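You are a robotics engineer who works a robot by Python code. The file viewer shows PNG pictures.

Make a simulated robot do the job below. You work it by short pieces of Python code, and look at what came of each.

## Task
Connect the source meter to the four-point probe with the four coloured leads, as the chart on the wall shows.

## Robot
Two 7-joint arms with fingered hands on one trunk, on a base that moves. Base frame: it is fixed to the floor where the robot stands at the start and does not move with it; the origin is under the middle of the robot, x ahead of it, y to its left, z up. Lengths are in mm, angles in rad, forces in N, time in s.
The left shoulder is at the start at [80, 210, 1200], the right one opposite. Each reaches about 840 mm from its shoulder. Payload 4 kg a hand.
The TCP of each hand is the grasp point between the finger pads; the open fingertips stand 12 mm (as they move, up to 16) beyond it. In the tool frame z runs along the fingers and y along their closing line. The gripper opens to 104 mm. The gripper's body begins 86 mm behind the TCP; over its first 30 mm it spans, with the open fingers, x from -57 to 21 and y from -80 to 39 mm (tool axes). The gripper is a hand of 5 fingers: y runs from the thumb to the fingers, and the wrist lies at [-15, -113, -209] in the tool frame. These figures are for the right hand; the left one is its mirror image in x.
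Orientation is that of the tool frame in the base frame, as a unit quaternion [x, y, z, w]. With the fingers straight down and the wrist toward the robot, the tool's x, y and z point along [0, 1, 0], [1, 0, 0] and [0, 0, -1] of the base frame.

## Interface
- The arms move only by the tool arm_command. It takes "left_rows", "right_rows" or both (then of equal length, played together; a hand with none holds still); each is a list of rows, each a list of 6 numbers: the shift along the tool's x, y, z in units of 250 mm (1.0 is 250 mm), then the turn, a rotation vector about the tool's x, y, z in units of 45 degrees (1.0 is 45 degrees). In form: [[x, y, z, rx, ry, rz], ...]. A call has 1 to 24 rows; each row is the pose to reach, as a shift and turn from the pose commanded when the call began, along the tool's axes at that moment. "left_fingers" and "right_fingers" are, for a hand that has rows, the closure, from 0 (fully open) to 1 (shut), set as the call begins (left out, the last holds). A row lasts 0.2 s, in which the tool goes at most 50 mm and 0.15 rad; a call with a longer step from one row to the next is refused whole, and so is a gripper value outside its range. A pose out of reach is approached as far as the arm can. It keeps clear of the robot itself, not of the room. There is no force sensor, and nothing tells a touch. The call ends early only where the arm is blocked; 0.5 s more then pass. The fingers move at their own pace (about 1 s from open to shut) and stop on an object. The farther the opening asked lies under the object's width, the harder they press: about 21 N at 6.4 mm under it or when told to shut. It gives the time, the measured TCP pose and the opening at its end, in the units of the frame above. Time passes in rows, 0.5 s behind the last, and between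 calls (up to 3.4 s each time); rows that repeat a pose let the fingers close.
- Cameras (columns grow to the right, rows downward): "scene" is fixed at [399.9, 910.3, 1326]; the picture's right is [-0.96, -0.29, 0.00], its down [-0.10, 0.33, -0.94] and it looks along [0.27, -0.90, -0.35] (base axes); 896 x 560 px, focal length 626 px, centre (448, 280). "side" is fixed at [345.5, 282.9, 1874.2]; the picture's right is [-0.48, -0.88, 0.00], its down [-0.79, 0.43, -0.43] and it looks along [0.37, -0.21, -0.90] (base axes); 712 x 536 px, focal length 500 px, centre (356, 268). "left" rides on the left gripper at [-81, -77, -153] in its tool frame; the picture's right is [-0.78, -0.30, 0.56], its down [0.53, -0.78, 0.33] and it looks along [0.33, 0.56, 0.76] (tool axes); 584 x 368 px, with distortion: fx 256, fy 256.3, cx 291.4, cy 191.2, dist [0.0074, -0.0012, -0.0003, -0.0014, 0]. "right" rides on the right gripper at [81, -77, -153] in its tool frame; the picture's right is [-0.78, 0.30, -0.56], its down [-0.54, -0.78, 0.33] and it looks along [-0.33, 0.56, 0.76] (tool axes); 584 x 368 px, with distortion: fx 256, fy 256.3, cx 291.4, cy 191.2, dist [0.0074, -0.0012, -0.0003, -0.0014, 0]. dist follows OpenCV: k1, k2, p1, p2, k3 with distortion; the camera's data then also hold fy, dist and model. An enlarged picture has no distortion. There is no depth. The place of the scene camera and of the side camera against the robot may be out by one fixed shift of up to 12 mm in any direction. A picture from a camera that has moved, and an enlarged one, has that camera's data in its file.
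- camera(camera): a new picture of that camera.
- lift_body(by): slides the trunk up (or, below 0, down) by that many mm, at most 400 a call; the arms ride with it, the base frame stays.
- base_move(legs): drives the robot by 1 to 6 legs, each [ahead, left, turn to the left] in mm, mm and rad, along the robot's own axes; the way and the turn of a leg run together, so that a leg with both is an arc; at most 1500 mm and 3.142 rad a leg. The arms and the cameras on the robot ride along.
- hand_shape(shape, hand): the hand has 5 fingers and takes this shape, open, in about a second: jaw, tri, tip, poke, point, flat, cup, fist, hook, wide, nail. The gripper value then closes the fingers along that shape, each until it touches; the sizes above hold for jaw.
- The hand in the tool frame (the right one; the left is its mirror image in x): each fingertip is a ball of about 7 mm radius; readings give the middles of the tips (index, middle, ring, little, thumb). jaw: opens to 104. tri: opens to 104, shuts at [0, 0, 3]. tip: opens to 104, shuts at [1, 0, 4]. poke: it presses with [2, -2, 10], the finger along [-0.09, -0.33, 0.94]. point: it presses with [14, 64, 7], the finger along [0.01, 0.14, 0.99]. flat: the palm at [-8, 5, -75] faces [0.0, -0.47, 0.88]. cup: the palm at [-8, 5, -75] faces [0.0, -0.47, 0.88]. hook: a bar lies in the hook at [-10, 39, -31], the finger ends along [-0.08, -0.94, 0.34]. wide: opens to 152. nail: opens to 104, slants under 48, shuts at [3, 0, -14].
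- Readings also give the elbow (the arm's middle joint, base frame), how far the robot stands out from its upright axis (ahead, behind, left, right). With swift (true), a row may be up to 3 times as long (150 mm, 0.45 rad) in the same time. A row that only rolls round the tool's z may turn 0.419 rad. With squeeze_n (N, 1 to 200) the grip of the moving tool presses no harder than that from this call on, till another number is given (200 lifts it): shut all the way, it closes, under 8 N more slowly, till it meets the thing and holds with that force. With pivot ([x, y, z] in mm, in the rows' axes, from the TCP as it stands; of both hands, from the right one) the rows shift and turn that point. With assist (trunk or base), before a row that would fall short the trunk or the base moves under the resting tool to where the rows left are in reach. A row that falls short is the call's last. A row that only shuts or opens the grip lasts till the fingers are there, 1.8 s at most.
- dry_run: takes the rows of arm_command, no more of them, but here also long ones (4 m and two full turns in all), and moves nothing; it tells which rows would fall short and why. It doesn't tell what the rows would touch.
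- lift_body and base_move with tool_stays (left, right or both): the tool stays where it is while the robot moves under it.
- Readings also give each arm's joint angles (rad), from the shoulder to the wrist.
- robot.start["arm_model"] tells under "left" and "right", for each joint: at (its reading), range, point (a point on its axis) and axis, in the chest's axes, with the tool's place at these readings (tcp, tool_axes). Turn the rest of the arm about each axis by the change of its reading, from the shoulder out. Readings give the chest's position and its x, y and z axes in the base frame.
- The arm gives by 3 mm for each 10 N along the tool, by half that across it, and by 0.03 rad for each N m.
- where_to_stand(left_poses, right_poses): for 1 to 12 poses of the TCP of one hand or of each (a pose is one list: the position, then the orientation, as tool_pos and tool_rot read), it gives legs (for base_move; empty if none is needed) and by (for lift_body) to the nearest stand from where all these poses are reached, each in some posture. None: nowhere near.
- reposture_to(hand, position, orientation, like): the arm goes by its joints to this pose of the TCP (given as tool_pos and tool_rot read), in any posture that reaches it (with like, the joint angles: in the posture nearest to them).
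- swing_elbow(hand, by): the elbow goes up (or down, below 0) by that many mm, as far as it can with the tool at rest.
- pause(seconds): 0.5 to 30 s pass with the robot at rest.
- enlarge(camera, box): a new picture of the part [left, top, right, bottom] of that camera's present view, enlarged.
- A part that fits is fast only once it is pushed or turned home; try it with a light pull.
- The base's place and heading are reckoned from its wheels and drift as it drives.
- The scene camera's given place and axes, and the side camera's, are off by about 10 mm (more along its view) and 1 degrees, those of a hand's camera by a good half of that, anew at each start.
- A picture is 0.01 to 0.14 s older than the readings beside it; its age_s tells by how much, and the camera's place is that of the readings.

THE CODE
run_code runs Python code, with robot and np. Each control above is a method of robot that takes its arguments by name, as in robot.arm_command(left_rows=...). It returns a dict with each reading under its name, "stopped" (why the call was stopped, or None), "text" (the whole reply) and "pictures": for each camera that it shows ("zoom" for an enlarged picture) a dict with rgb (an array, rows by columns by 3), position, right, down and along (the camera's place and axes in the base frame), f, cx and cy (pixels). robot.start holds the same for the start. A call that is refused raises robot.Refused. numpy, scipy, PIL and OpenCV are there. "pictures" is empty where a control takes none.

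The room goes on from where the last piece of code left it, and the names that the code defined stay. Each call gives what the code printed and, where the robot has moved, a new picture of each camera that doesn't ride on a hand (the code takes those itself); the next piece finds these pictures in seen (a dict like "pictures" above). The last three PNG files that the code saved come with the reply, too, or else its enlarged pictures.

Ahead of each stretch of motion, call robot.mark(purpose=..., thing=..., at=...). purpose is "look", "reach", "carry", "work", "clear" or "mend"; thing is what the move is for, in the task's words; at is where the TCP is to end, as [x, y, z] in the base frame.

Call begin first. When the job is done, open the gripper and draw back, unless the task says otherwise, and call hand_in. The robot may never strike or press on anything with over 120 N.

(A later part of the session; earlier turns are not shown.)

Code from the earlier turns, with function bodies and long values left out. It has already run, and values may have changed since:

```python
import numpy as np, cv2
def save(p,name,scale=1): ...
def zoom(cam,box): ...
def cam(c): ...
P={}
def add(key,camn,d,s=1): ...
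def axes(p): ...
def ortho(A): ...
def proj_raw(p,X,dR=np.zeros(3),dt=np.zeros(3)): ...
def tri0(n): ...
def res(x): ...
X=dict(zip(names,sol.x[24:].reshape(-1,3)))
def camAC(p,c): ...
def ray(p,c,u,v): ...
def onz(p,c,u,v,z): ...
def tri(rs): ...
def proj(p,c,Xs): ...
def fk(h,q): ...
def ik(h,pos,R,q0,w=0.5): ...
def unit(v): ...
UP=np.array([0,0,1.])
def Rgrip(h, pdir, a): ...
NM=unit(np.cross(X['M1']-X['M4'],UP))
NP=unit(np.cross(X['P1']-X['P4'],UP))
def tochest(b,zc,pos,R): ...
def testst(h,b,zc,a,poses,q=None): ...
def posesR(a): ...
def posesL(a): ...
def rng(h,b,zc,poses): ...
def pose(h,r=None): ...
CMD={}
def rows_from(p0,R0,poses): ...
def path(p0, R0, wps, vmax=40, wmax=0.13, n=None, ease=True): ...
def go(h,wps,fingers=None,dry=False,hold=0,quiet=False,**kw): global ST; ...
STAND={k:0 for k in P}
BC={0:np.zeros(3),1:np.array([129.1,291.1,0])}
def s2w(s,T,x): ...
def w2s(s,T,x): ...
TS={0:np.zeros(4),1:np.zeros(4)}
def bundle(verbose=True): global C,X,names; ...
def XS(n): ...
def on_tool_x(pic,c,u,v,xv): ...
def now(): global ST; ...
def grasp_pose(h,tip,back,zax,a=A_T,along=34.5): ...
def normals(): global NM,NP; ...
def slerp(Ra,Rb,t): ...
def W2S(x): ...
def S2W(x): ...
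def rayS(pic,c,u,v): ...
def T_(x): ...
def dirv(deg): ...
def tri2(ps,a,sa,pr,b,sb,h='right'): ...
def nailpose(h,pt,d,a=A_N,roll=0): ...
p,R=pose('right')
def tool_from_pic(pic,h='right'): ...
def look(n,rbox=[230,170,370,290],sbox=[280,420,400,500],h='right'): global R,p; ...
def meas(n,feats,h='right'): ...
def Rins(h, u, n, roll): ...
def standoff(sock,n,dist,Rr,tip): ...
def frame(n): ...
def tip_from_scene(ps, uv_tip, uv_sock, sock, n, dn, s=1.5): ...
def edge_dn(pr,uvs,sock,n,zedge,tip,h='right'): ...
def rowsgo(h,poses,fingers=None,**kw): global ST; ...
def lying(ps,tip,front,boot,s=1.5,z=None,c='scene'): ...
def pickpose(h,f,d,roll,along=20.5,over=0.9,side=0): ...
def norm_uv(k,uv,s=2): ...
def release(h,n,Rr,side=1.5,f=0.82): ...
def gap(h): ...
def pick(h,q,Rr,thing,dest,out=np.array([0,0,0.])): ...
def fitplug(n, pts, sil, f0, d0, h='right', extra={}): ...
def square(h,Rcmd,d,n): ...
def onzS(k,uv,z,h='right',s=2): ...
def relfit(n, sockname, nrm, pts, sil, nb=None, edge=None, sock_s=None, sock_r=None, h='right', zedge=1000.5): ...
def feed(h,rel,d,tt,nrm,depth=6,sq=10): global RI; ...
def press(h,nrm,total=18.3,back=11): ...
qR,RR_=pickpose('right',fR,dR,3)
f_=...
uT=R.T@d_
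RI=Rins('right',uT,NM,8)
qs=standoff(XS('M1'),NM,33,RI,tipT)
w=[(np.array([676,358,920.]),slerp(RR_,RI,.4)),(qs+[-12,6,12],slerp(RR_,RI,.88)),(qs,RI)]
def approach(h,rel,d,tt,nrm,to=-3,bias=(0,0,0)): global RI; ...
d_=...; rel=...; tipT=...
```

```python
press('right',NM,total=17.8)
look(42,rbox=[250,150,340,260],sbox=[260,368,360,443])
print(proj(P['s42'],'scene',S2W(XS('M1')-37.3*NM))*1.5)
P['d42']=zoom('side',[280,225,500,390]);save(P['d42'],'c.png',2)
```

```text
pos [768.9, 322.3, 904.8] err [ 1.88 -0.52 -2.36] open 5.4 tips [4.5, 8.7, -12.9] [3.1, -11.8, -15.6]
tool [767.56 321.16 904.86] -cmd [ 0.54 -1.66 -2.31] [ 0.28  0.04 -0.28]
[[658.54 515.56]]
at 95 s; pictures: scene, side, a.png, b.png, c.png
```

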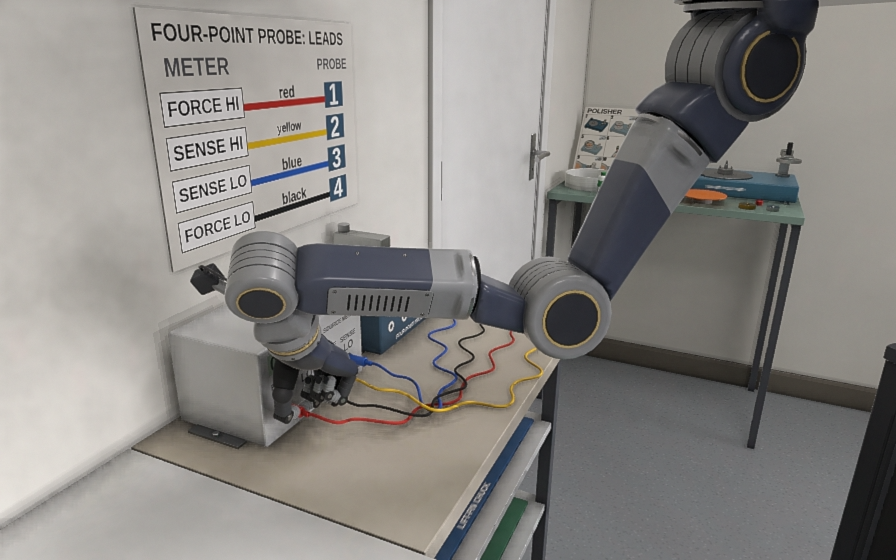

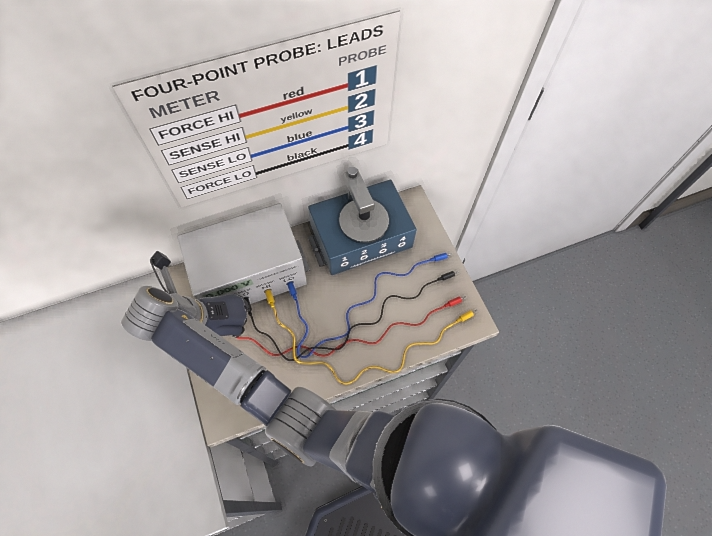

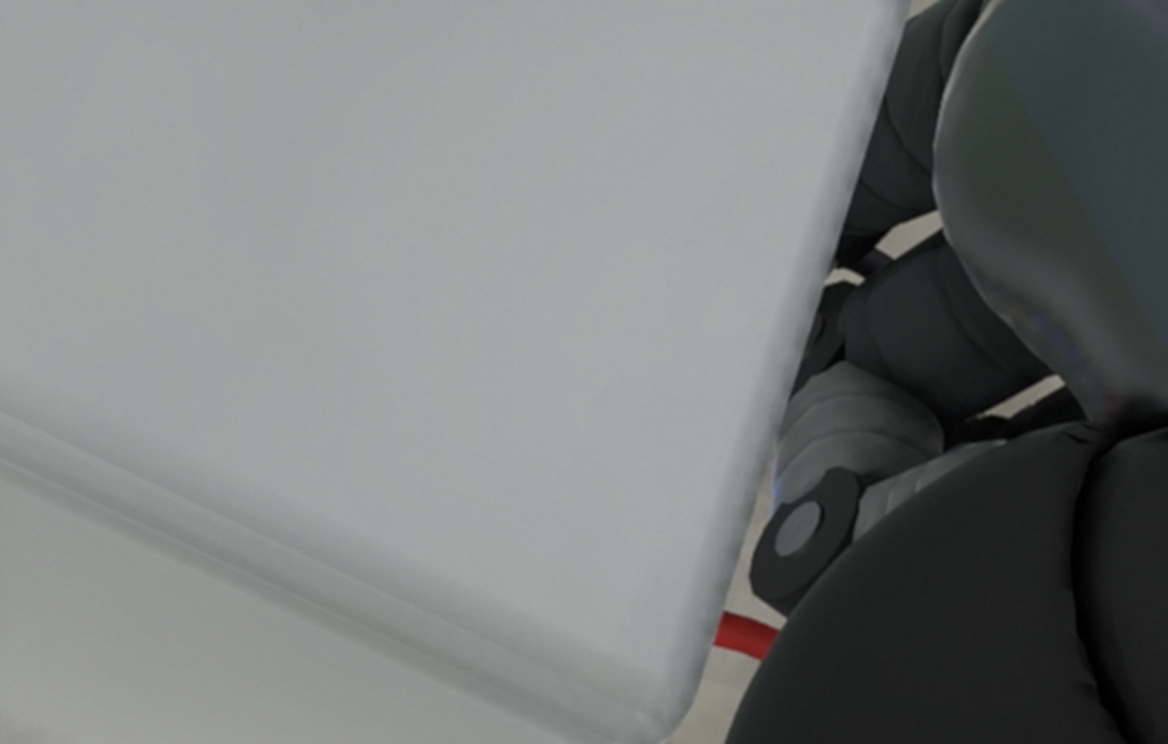

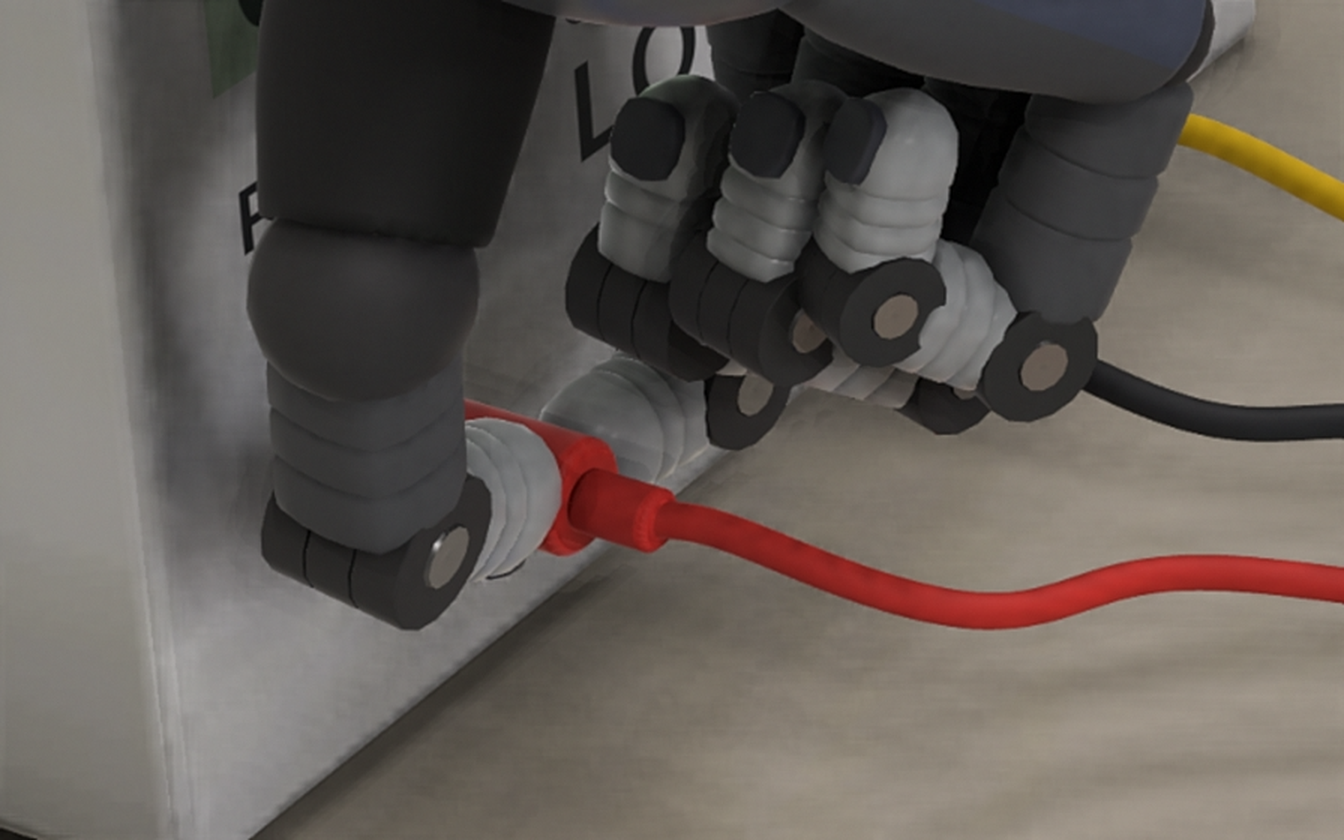

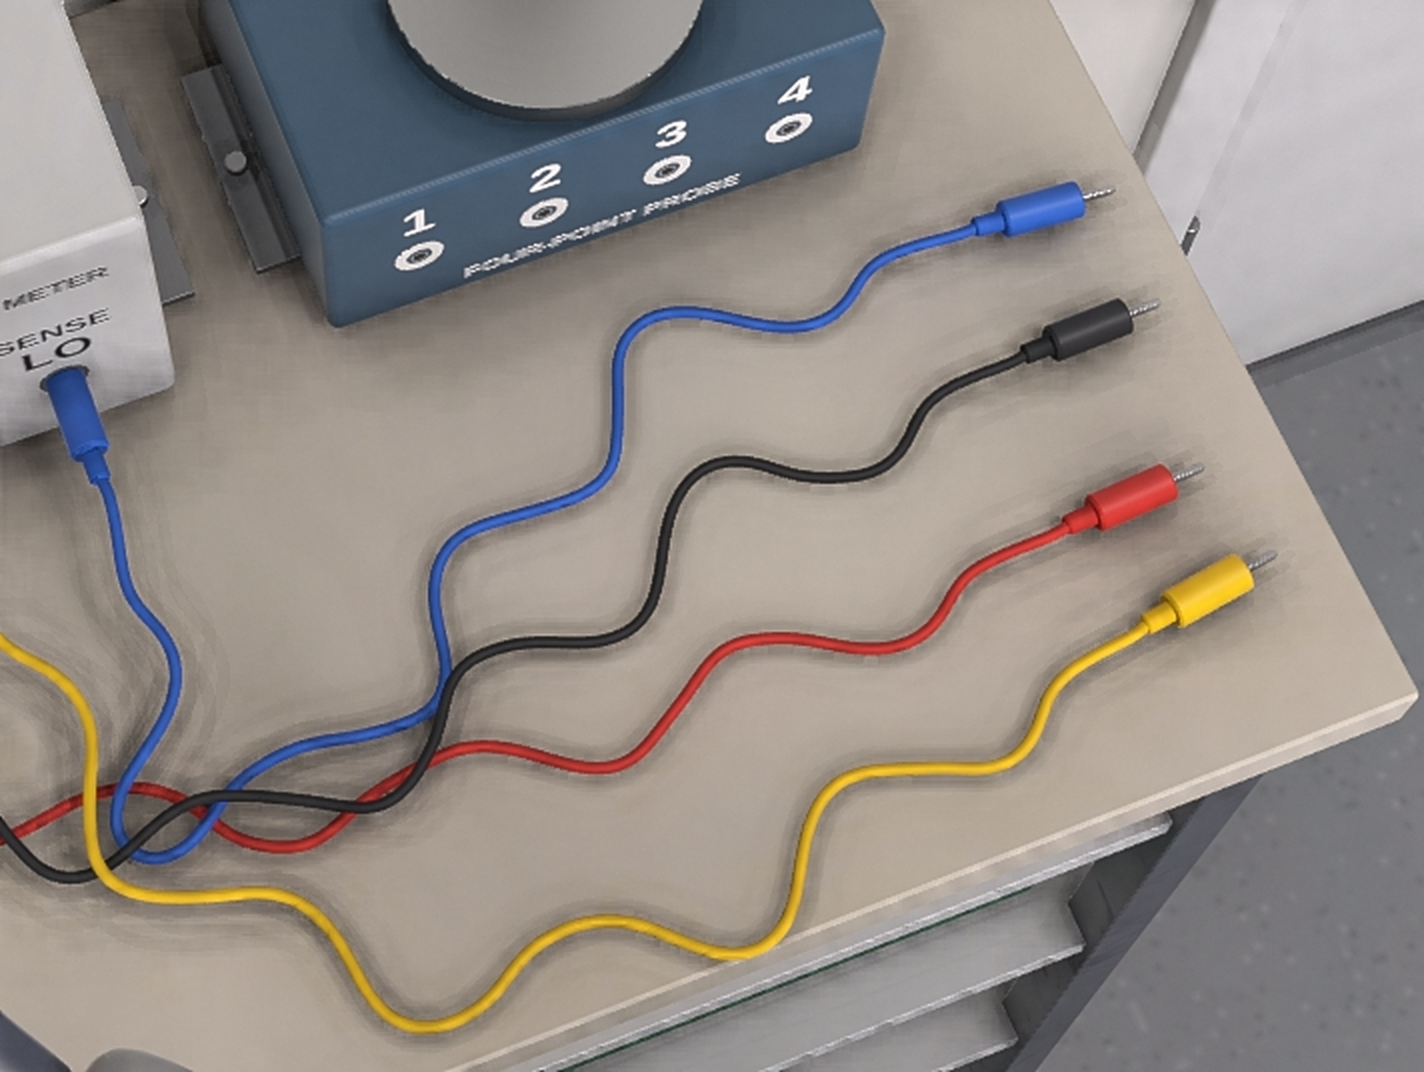

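```python
P['sa']=zoom('scene',[320,215,420,277.5]);P['da']=zoom('side',[320,150,410,230]);P['sc']=zoom('scene',[180,250,260,300])
save(P['sa'],'a.png',1.5);save(P['da'],'b.png',1.5)
im=cv2.resize(P['sc']['rgb'],None,fx=1.5,fy=1.5,interpolation=cv2.INTER_CUBIC).copy()
cpos=camAC(P['r42'],'right')[1]
for dz in (0,-10,-20,-30):
    u,v=proj(P['sc'],'scene',S2W(cpos+[0,0,dz]))[0]*1.5;cv2.circle(im,(int(u),int(v)),5,(255,0,0),-1)
save(im,'c.png');print(cpos)
NPw=unit(np.cross(X['P1']-X['P4'],UP)*[1,1,0])
def posesL2(rolls):
    L=[]
    for c,m,ro in zip('RYBK',('P1','P2','P3','P4'),rolls):
        d=unit(X['Rt'+c]-X['Rb'+c]);q,Rr=nailpose('left',X['Rt'+c]-34*d-[0,0,6],d,roll=7);L.append(('pick'+c,q,Rr))
        Rr=Rins('left',[-.99,0,.12],NPw,ro)
        for dd in (75,20): L.append((m,X[m]-dd*NPw-[0,0,10],Rr))
    return L
for zc in (1320,1370):
    for b in ([108,138,-0.98],[130,60,-0.7],[140,0,-0.6],[140,-40,-0.45],[110,40,-0.8]): rng('left',b,zc,posesL2((25,-2,-3,-3)))
```

```text
[ 835.21  363.71 1080.35]
[108, 138, -0.98] 1320 err 0.0 min [ 0.04  0.03 -0.96  0.71 -0.7  -2.    0.76] max [ 1.    0.81  0.07  1.72 -0.02 -1.22  2.21] elbow z 1020
[130, 60, -0.7] 1320 err 0.0 min [-0.23 -0.05 -1.    0.81 -0.71 -2.    0.73] max [ 0.82  0.76  0.1   1.78 -0.   -1.23  2.16] elbow z 1021
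[140, 0, -0.6] 1320 err 0.0 min [-0.27 -0.18 -0.77  0.98 -0.73 -2.    0.63] max [ 0.71  0.65  0.09  1.87 -0.08 -1.23  2.07] elbow z 1020
[140, -40, -0.45] 1320 err 0.0 min [-0.22 -0.16 -0.83  0.94 -0.6  -2.    0.57] max [ 0.63  0.68 -0.13  1.87 -0.04 -1.21  2.08] elbow z 1021
[110, 40, -0.8] 1320 err 0.0 min [-0.01 -0.15 -0.71  0.94 -0.68 -2.    0.62] max [ 0.85  0.67  0.02  1.86 -0.08 -1.22  2.09] elbow z 1021
[108, 138, -0.98] 1370 err 0.0 min [ 0.25 -0.01 -0.89  0.51 -0.44 -1.94  0.92] max [ 0.99  0.84 -0.37  1.58 -0.05 -1.08  2.43] elbow z 1071
[130, 60, -0.7] 1370 err 0.0 min [-0.02 -0.08 -0.92  0.63 -0.48 -1.94  0.84] max [ 0.8   0.77 -0.31  1.63 -0.04 -1.08  2.37] elbow z 1070
[140, 0, -0.6] 1370 err 0.0 min [-0.12 -0.2  -0.73  0.82 -0.59 -1.91  0.65] max [ 0.72  0.64 -0.15  1.73 -0.09 -1.06  2.23] elbow z 1070
[140, -40, -0.45] 1370 err 0.0 min [-0.18 -0.19 -0.78  0.78 -0.59 -1.88  0.59] max [ 0.63  0.67 -0.2   1.72 -0.06 -1.05  2.2 ] elbow z 1071
[110, 40, -0.8] 1370 err 0.0 min [ 0.1  -0.17 -0.67  0.78 -0.59 -1.9   0.65] max [ 0.85  0.67 -0.16  1.71 -0.1  -1.06  2.23] elbow z 1070
at 95 s; pictures: a.png, b.png, c.png
```

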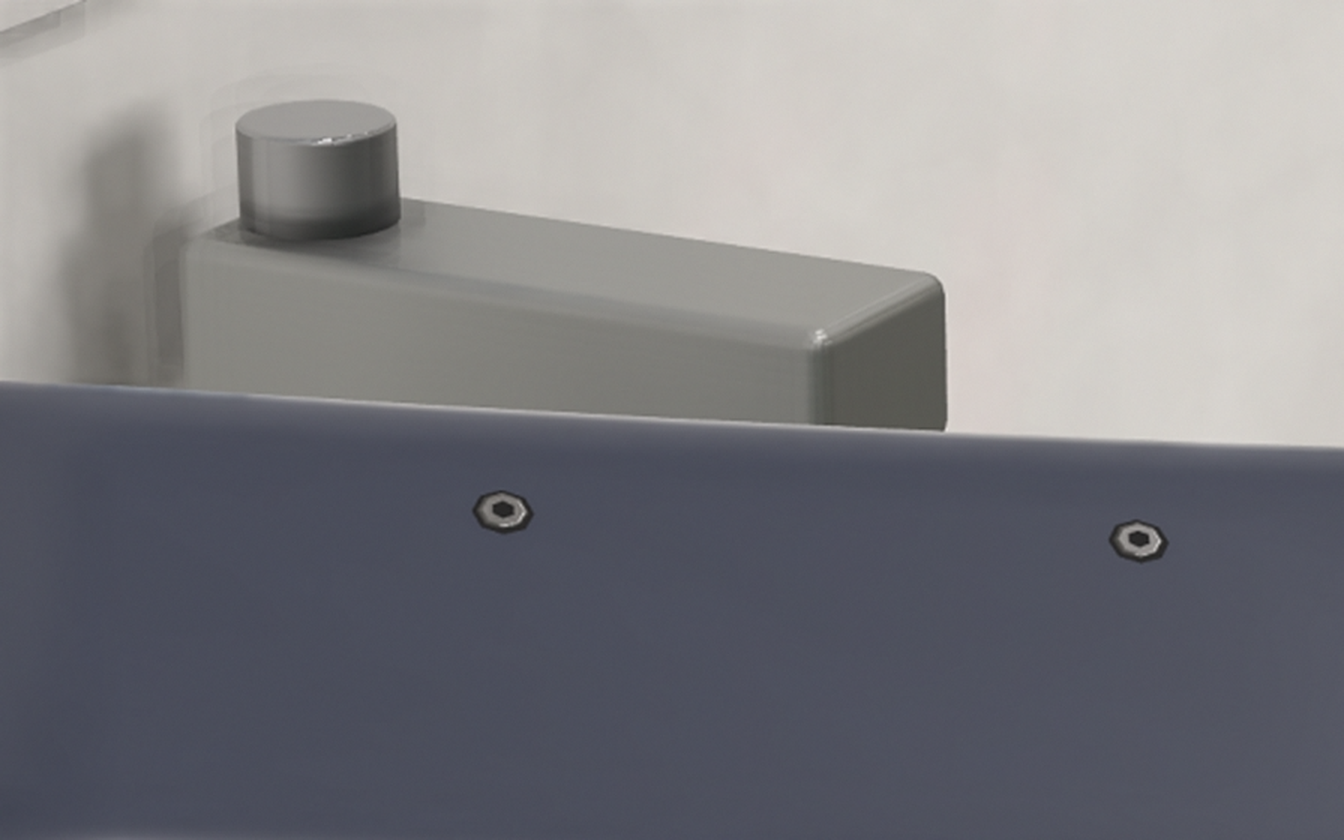

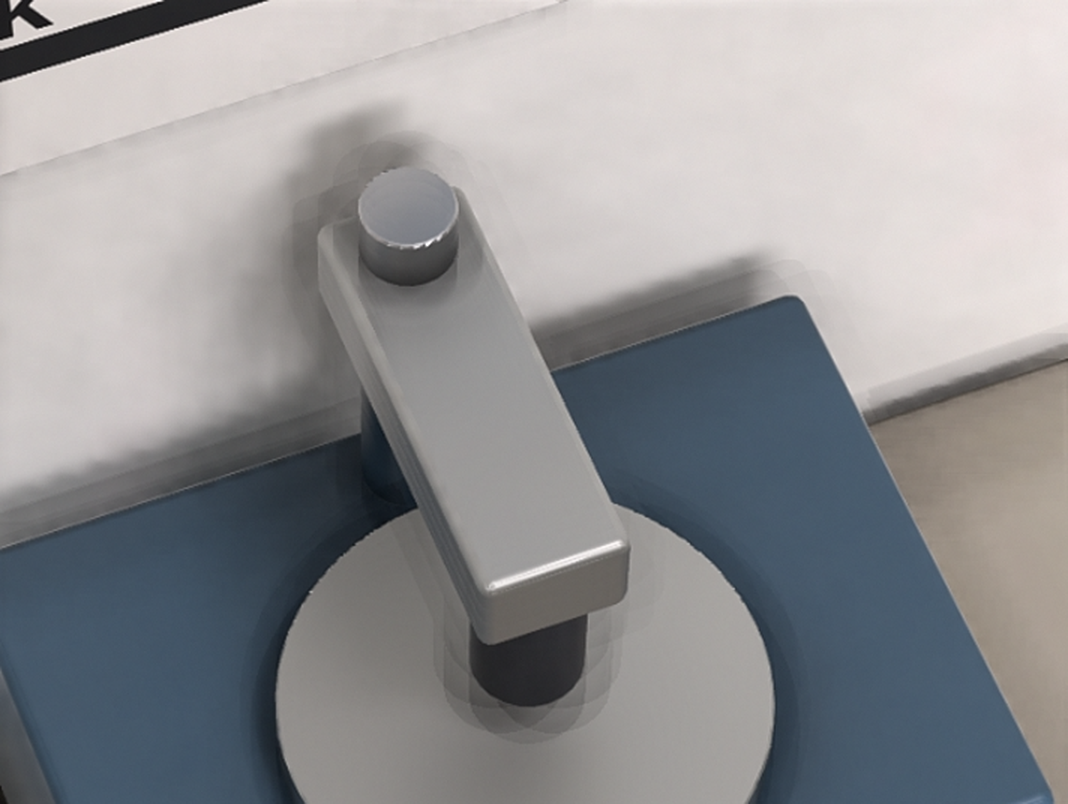

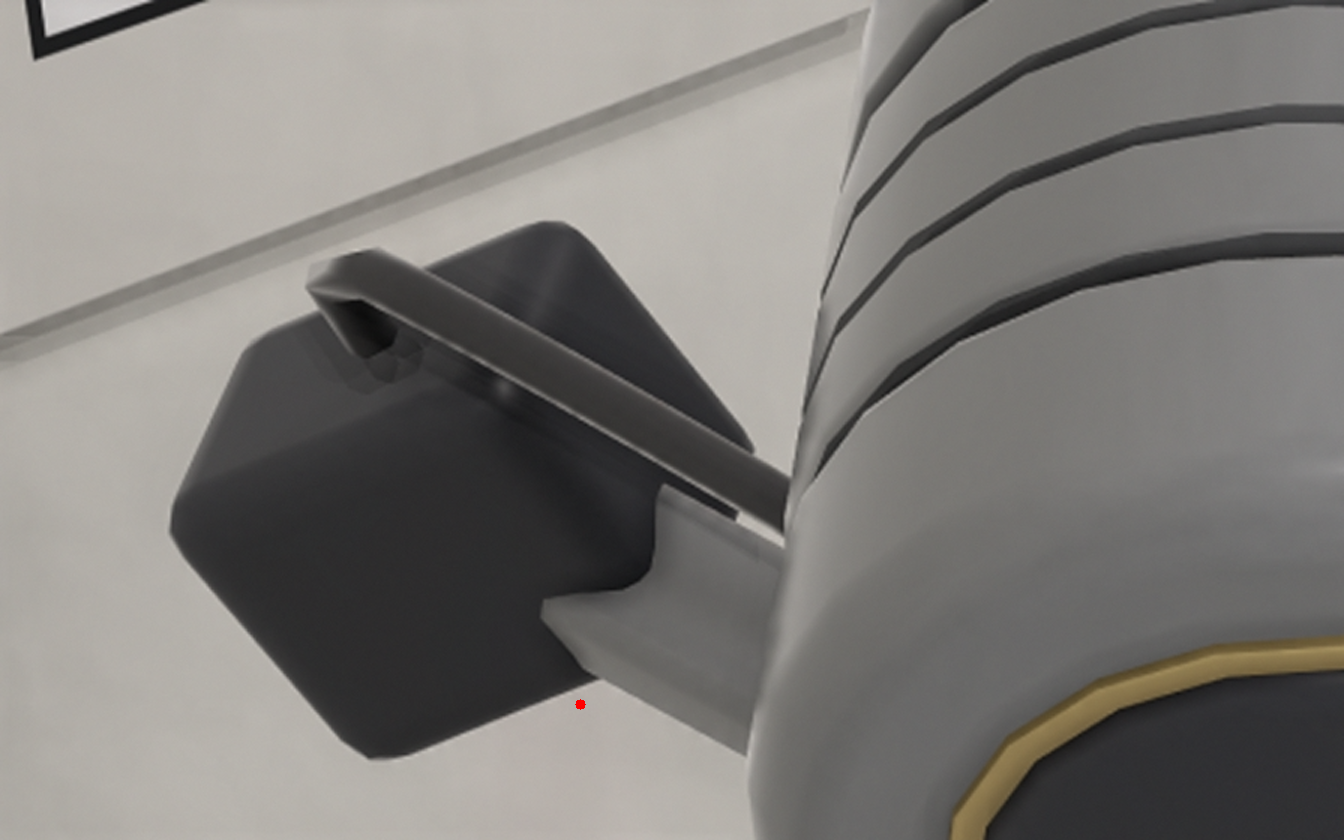

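```python
c0=CMD['right'][0].copy();ty=RI[:,1]
robot.mark(purpose='clear',thing='let go of the red plug',at=[float(x) for x in c0-85*NM+[0,0,75]])
r=rowsgo('right',[(c0+1.5*NM-0.7*ty,RI),(c0+1.0*NM-1.5*ty,RI),(c0-3*NM-1.5*ty+[0,0,9],RI),(c0-16*NM-1.5*ty+[0,0,28],RI),(c0-42*NM+[0,0,52],RI),(c0-70*NM+[0,0,68],RI),(c0-85*NM+[0,0,75],RI)],fingers=0.82)
robot.mark(purpose='reach',thing='red lead, probe end',at=[580,-112,878])
r=robot.lift_body(by=50)
r=robot.base_move(legs=[[-7,-291,-1.294]]);print(r['stopped'],r['robot x, y, heading'])
r=robot.hand_shape(shape='nail',hand='left');ST=r;print(r['text'])
P['L50']=cam('left');save(P['L50'],'a.png',2)
P['sM']=zoom('scene',[265,335,405,422.5]);save(P['sM'],'b.png',1.5)
```

```text
pos [681.5, 333.6, 980.7] err [-1.46 -1.8  -1.46] open 19.4 tips [3.5, 17.1, -13.7] [3.2, -17.4, -15.0]
None [132.9, 19.0, -0.582]
t: 102.5
left_tool_pos: [706.9, 22.7, 1346.8]
left_tool_rot: [0.88, 0.474, -0.001, -0.001]
left_opening: 98.1
left_shape: nail
left_fingertips: [[-0.8, 57.8, 1.8], [9.1, -4.1, -45.2], [24.9, -7.5, -50.8], [36.4, -9.8, -55.2], [-0.1, -59.8, 1.4]]
left_joint angles: [0.909, 1.401, -0.569, 1.735, 1.068, -2.016, 0.393]
left_elbow: [591.6, 257.4, 1303.7]
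right_tool_pos: [337.8, -493.7, 1031.4]
right_tool_rot: [0.739, -0.666, 0.097, -0.008]
right_opening: 19.4
right_shape: nail
right_fingertips: [[3.5, 17.1, -13.7], [-7.6, -3.9, -47.5], [-24.6, -7.3, -55.4], [-35.4, -8.0, -61.3], [3.2, -17.4, -15.0]]
right_joint angles: [-0.445, 0.689, 0.771, 1.443, -1.049, -2.014, 1.892]
right_elbow: [265.4, -209.3, 1126.7]
trunk travel left (down, up): [-744.0, 96.0]
robot x, y, heading: [132.8, 19.0, -0.582]
stands out: [547.0, 270.0, 523.0, 363.0]
chest position: [138.5, 20.0, 1369.0]
chest axes: [[0.835, -0.5503, -0.0026], [0.5503, 0.835, -0.0007], [0.0026, -0.0008, 1.0]]
at 104 s; pictures: scene, side, a.png, b.png
```

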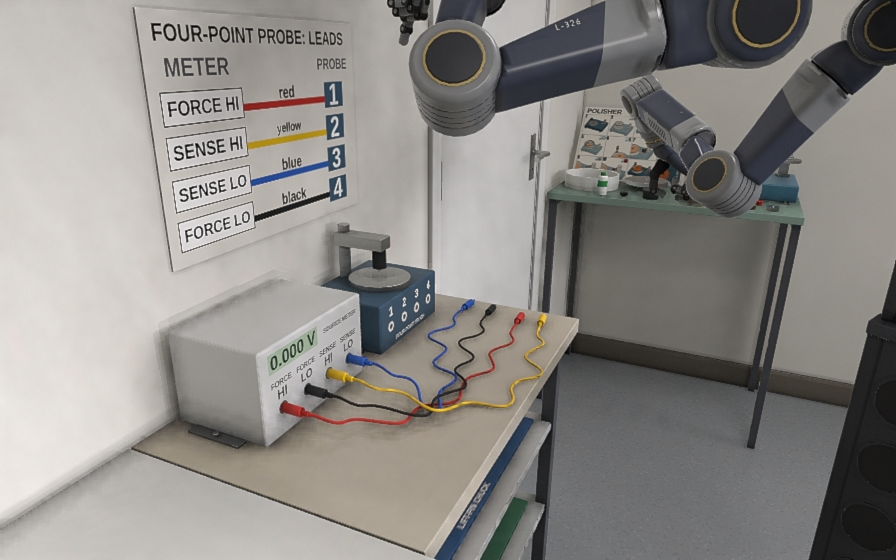

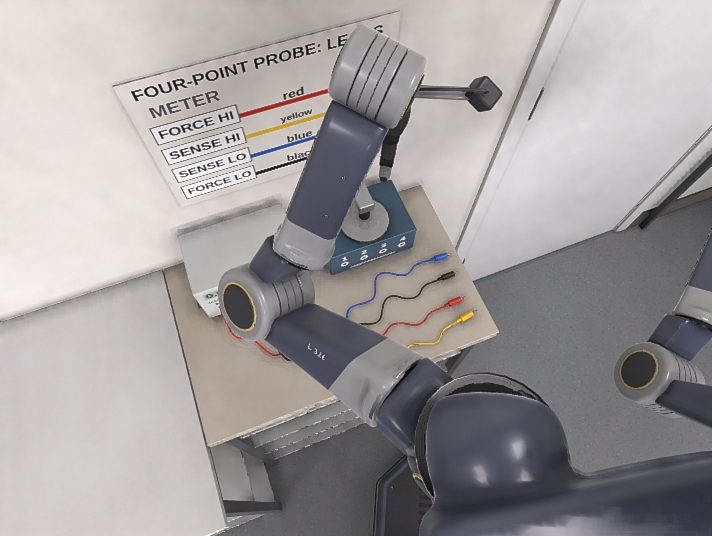

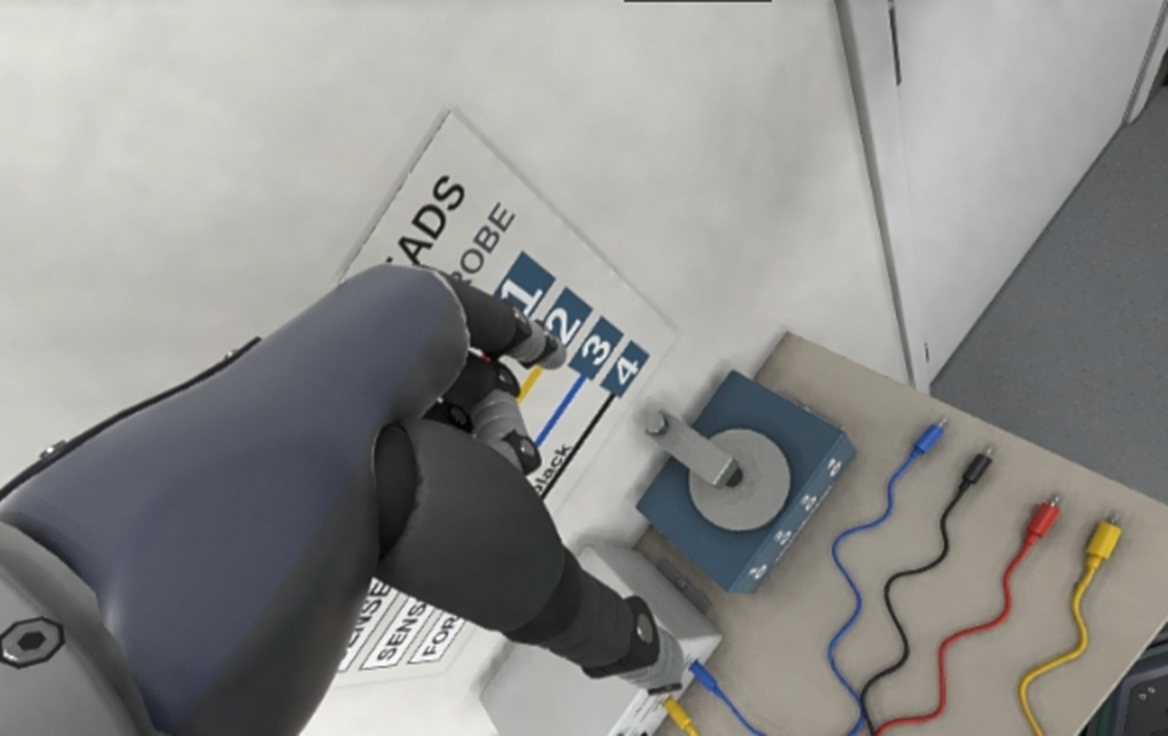

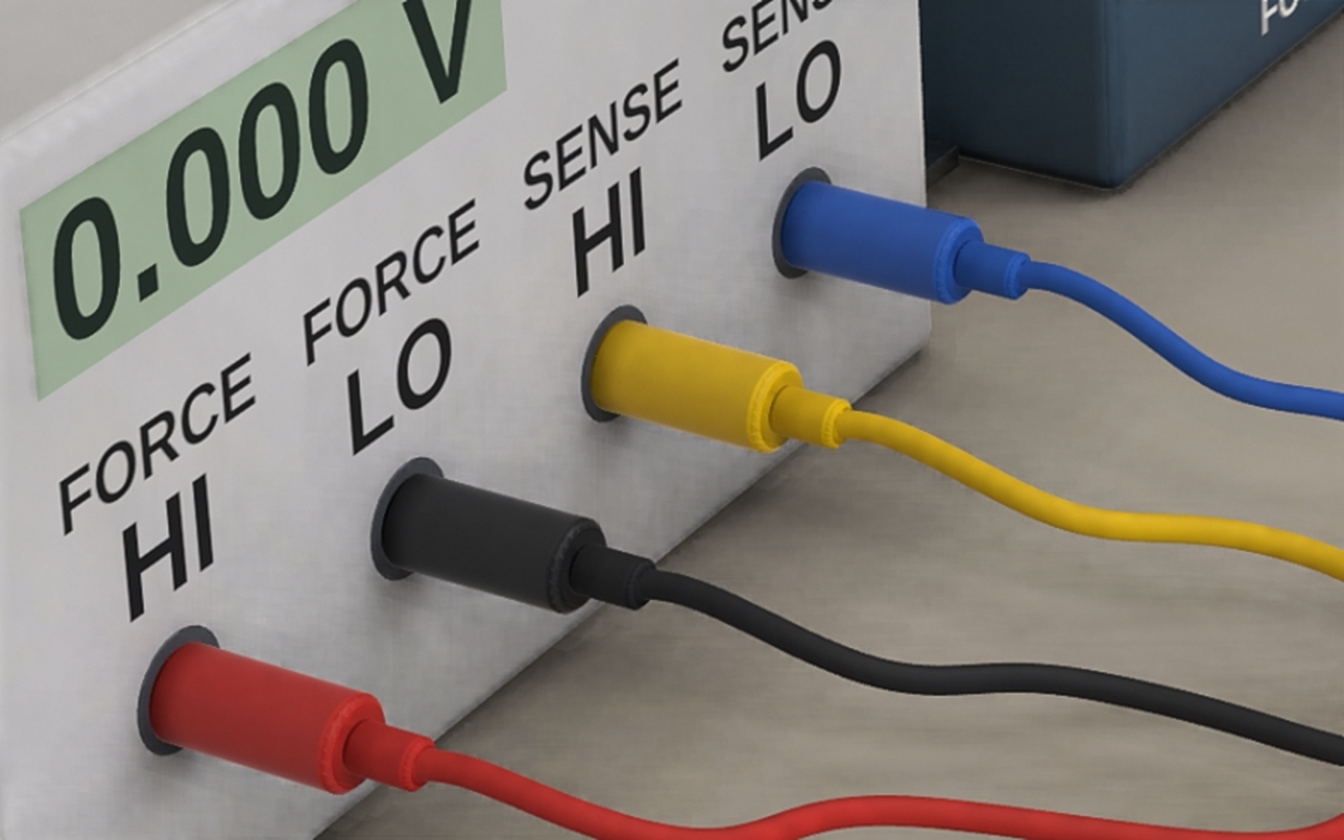

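```python
P['l50a']=zoom('left',[360,195,510,300]);P['l50b']=zoom('left',[445,200,584,300]);P['d50']=zoom('side',[395,245,515,335]);P['s50']=zoom('scene',[440,280,570,361.25])
save(P['l50a'],'a.png',2);save(P['l50b'],'b.png',2);save(P['d50'],'c.png',1.5)
```

```text
at 107 s; pictures: a.png, b.png, c.png
```

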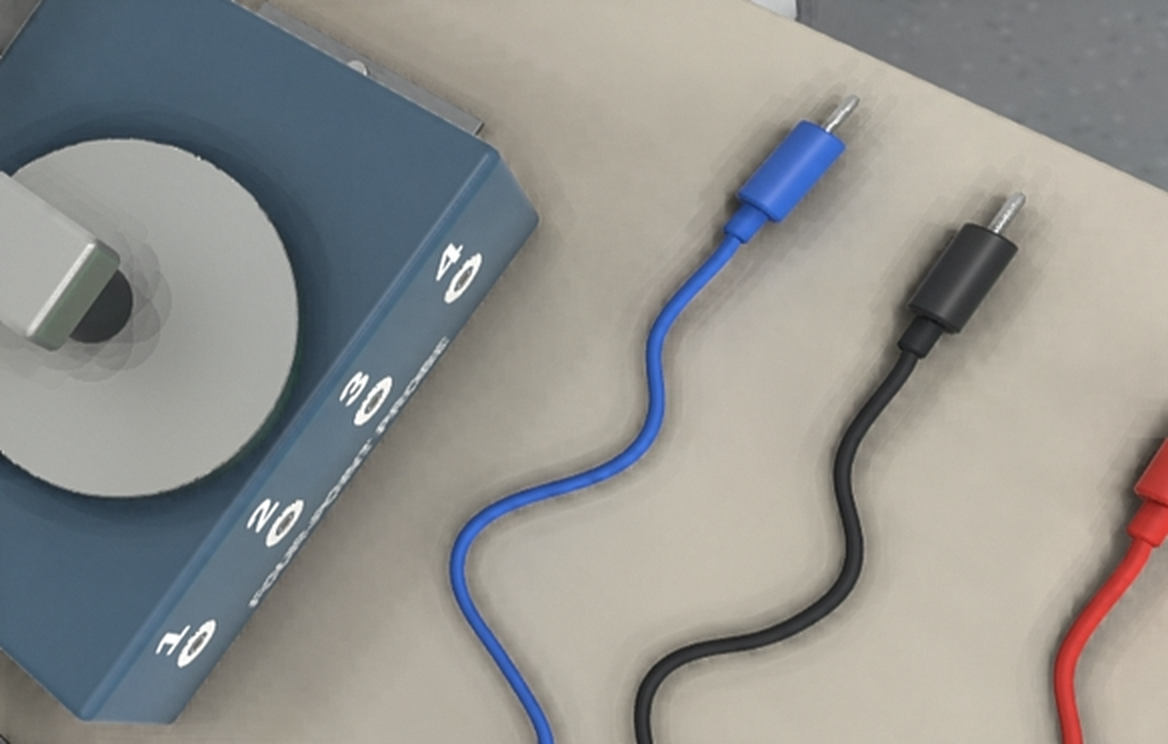

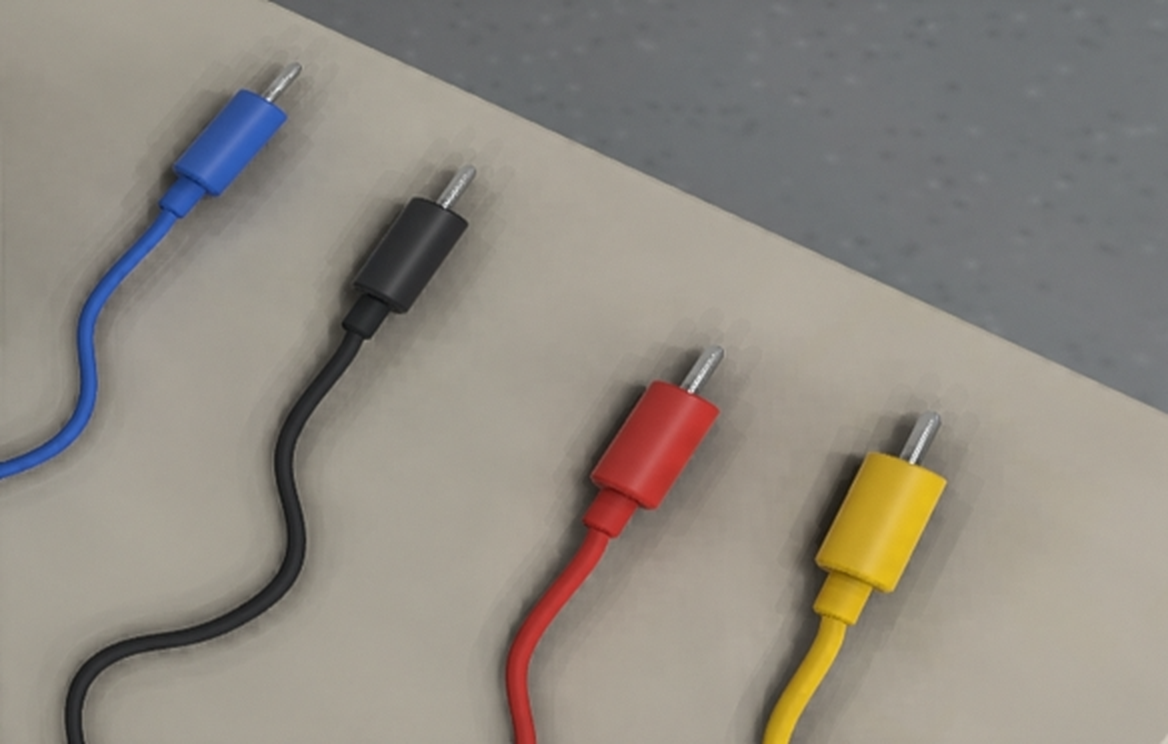

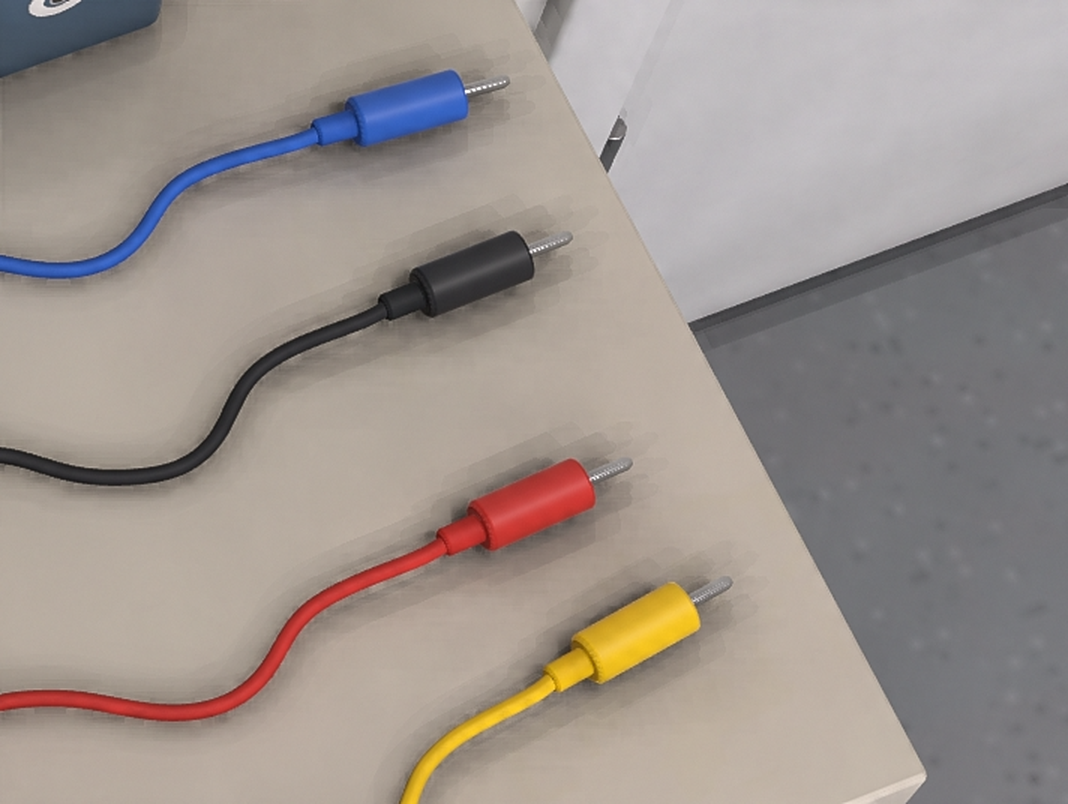

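```python
BC[2]=np.array([132.8,19.0,0]);TS[2]=np.zeros(4);CUR=2
for k in ('l50a','l50b','d50','s50','L50'): STAND[k]=2
add('l50a','left',dict(P1=(196.5,643.5),P2=(284,523),P3=(373,401),P4=(463,277.5),R2tB=(855,96),R2bB=(737,235),R2tK=(1021,193),R2bK=(914,349)),2)
add('l50b','left',dict(R2tB=(299,63),R2bB=(173,209),R2tK=(473,166),R2bK=(358,330),R2tR=(720,345),R2bR=(601,528),R2tY=(934,411),R2bY=(836,616)),2)
add('d50','side',dict(R2tB=(511,81),R2bB=(317,132),R2tK=(573,236),R2bK=(383,308),R2tR=(633,461),R2bR=(443,543),R2tY=(732,580),R2bY=(551,680)),1.5)
bundle();normals();F=frame(NP)
for n in ['P1','P2','P3','P4']: print(n,XS(n))
print(NP)
PL={}
for c in 'RYBK':
    d=unit((XS('R2t'+c)-XS('R2b'+c))*[1,1,0]);f=(XS('R2t'+c)-13.6*d+XS('R2b'+c)+38.6*d)/2;PL[c]=(f,d);print(c,f,np.degrees(np.arctan2(d[1],d[0])).round(1),np.linalg.norm(XS('R2t'+c)-XS('R2b'+c)).round(1))
def lat(a,b):
    f,d=PL[a];s=np.cross(UP,d);pin=f-21*d;g,e=PL[b];return ((g-pin)@d).round(1),((g-pin)@s).round(1),((g-28*e-pin)@d).round(1),((g-28*e-pin)@s).round(1)
print(lat('R','Y'),lat('R','K'),lat('B','K'))
```

```text
[[-0.28  0.02  0.63 -6.89 -2.93  3.43]
 [-0.03 -0.31  0.14 13.05 -5.61  1.38]
 [ 0.16 -0.02  0.04 -0.25  1.42  7.23]
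 [-0.18 -0.24  0.43  1.74  0.98 -3.59]]
rms 0.4860198658987524
{0: array([0., 0., 0., 0.]), 1: array([ 1.45, -1.22, -0.26,  0.94]), 2: array([ 5.7 , -0.99, -0.12, -0.41])}
big s2b i2 [-0.43  1.52]
big r2a LtB [1.71 0.21]
big s3 t3 [ 1.21 -1.77]
big r3a LfB [-1.65 -1.43]
P1 [751.73  67.97 917.45]
P2 [746.3   24.33 917.48]
P3 [740.73 -19.31 917.49]
P4 [735.3  -62.82 917.47]
[ 0.99 -0.12  0.  ]
R [ 576.29 -117.67  886.06] -94.1 51.5
Y [ 538.85 -121.4   886.05] -88.9 51.3
B [ 677.76 -148.15  886.06] -101.3 51.0
K [ 633.34 -137.93  886.06] -95.7 51.0
(np.float64(27.4), np.float64(-37.1), np.float64(-0.5), np.float64(-39.6)) (np.float64(37.2), np.float64(58.3), np.float64(9.2), np.float64(59.2)) (np.float64(19.7), np.float64(-45.6), np.float64(-8.2), np.float64(-48.3))
at 107 s; pictures: none, as the robot has not moved
```

```python
CMD['left']=tool_from_pic(P['l50a'],'left');print(CMD['left'][0],pose('left')[0])
pl,Rl_=pose('left');CMD['left']=((CMD['left'][0]+pl)/2,CMD['left'][1])
qR,RR_=pickpose('left',*PL['R'],9,along=21.5)
w=[(qR+[25,25,150],slerp(CMD['left'][1],RR_,.85)),(qR+[2,2,50],RR_),(qR+[0,0,22],RR_)]
print(go('left',w+[(qR,RR_)],dry=True))
Rt=Rins('left',[-.99,0,.12],NP,8);Rn=Rins('left',[-.99,0,.12],NP,-3);tp0=np.array([-38,-1,-5.5])
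print(robot.dry_run(left_rows=rows_from(*CMD['left'],[(qR,RR_),(standoff(XS('P1'),NP,33,Rt,tp0),Rt),(standoff(XS('P1'),NP,-20,Rt,tp0),Rt),(qR,RR_),(standoff(XS('P2'),NP,33,Rn,tp0),Rn),(standoff(XS('P2'),NP,-20,Rn,tp0),Rn),(standoff(XS('P4'),NP,33,Rn,tp0),Rn),(standoff(XS('P4'),NP,-20,Rn,tp0),Rn)]))['text'])
r=go('left',w,fingers=0.78)
LB=[250,170,390,290]
P['L51']=cam('left');save(P['L51'],'c.png',2)
look(51,rbox=LB,sbox=[470,280,570,345],h='left')
```

```text
[ 707.31   22.87 1346.49] [ 706.9   22.7 1346.8]
every row is in reach
left fingertips at the last pose, as now bent (base frame): [[632.0, -99.0, 865.0], [579.0, -80.0, 921.0], [579.0, -63.0, 928.0], [580.0, -51.0, 934.0], [516.0, -89.0, 883.0]]
every row is in reach
left fingertips at the last pose, as now bent (base frame): [[724.0, -1.0, 908.0], [701.0, -63.0, 953.0], [684.0, -65.0, 958.0], [672.0, -64.0, 964.0], [709.0, -118.0, 902.0]]
rows 13 pos [576.5 -93.3 899.1] err [-0.67  0.99  0.9 ] rot err deg [ 0.25 -0.07  0.04] open 22.4 tips [-1.7, 18.7, -14.6] [-2.6, -18.8, -15.2] q [1.059, 0.628, -1.911, 1.702, 0.112, -1.297, 1.494] elbow [466.8, 253.8, 1129.3] chest z 1369.8
tool [574.96 -94.2  898.45] -cmd [-2.21  0.09  0.26] [ 0.2  -0.17  0.04]
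at 113 s; pictures: scene, side, c.png, a.png, b.png
```

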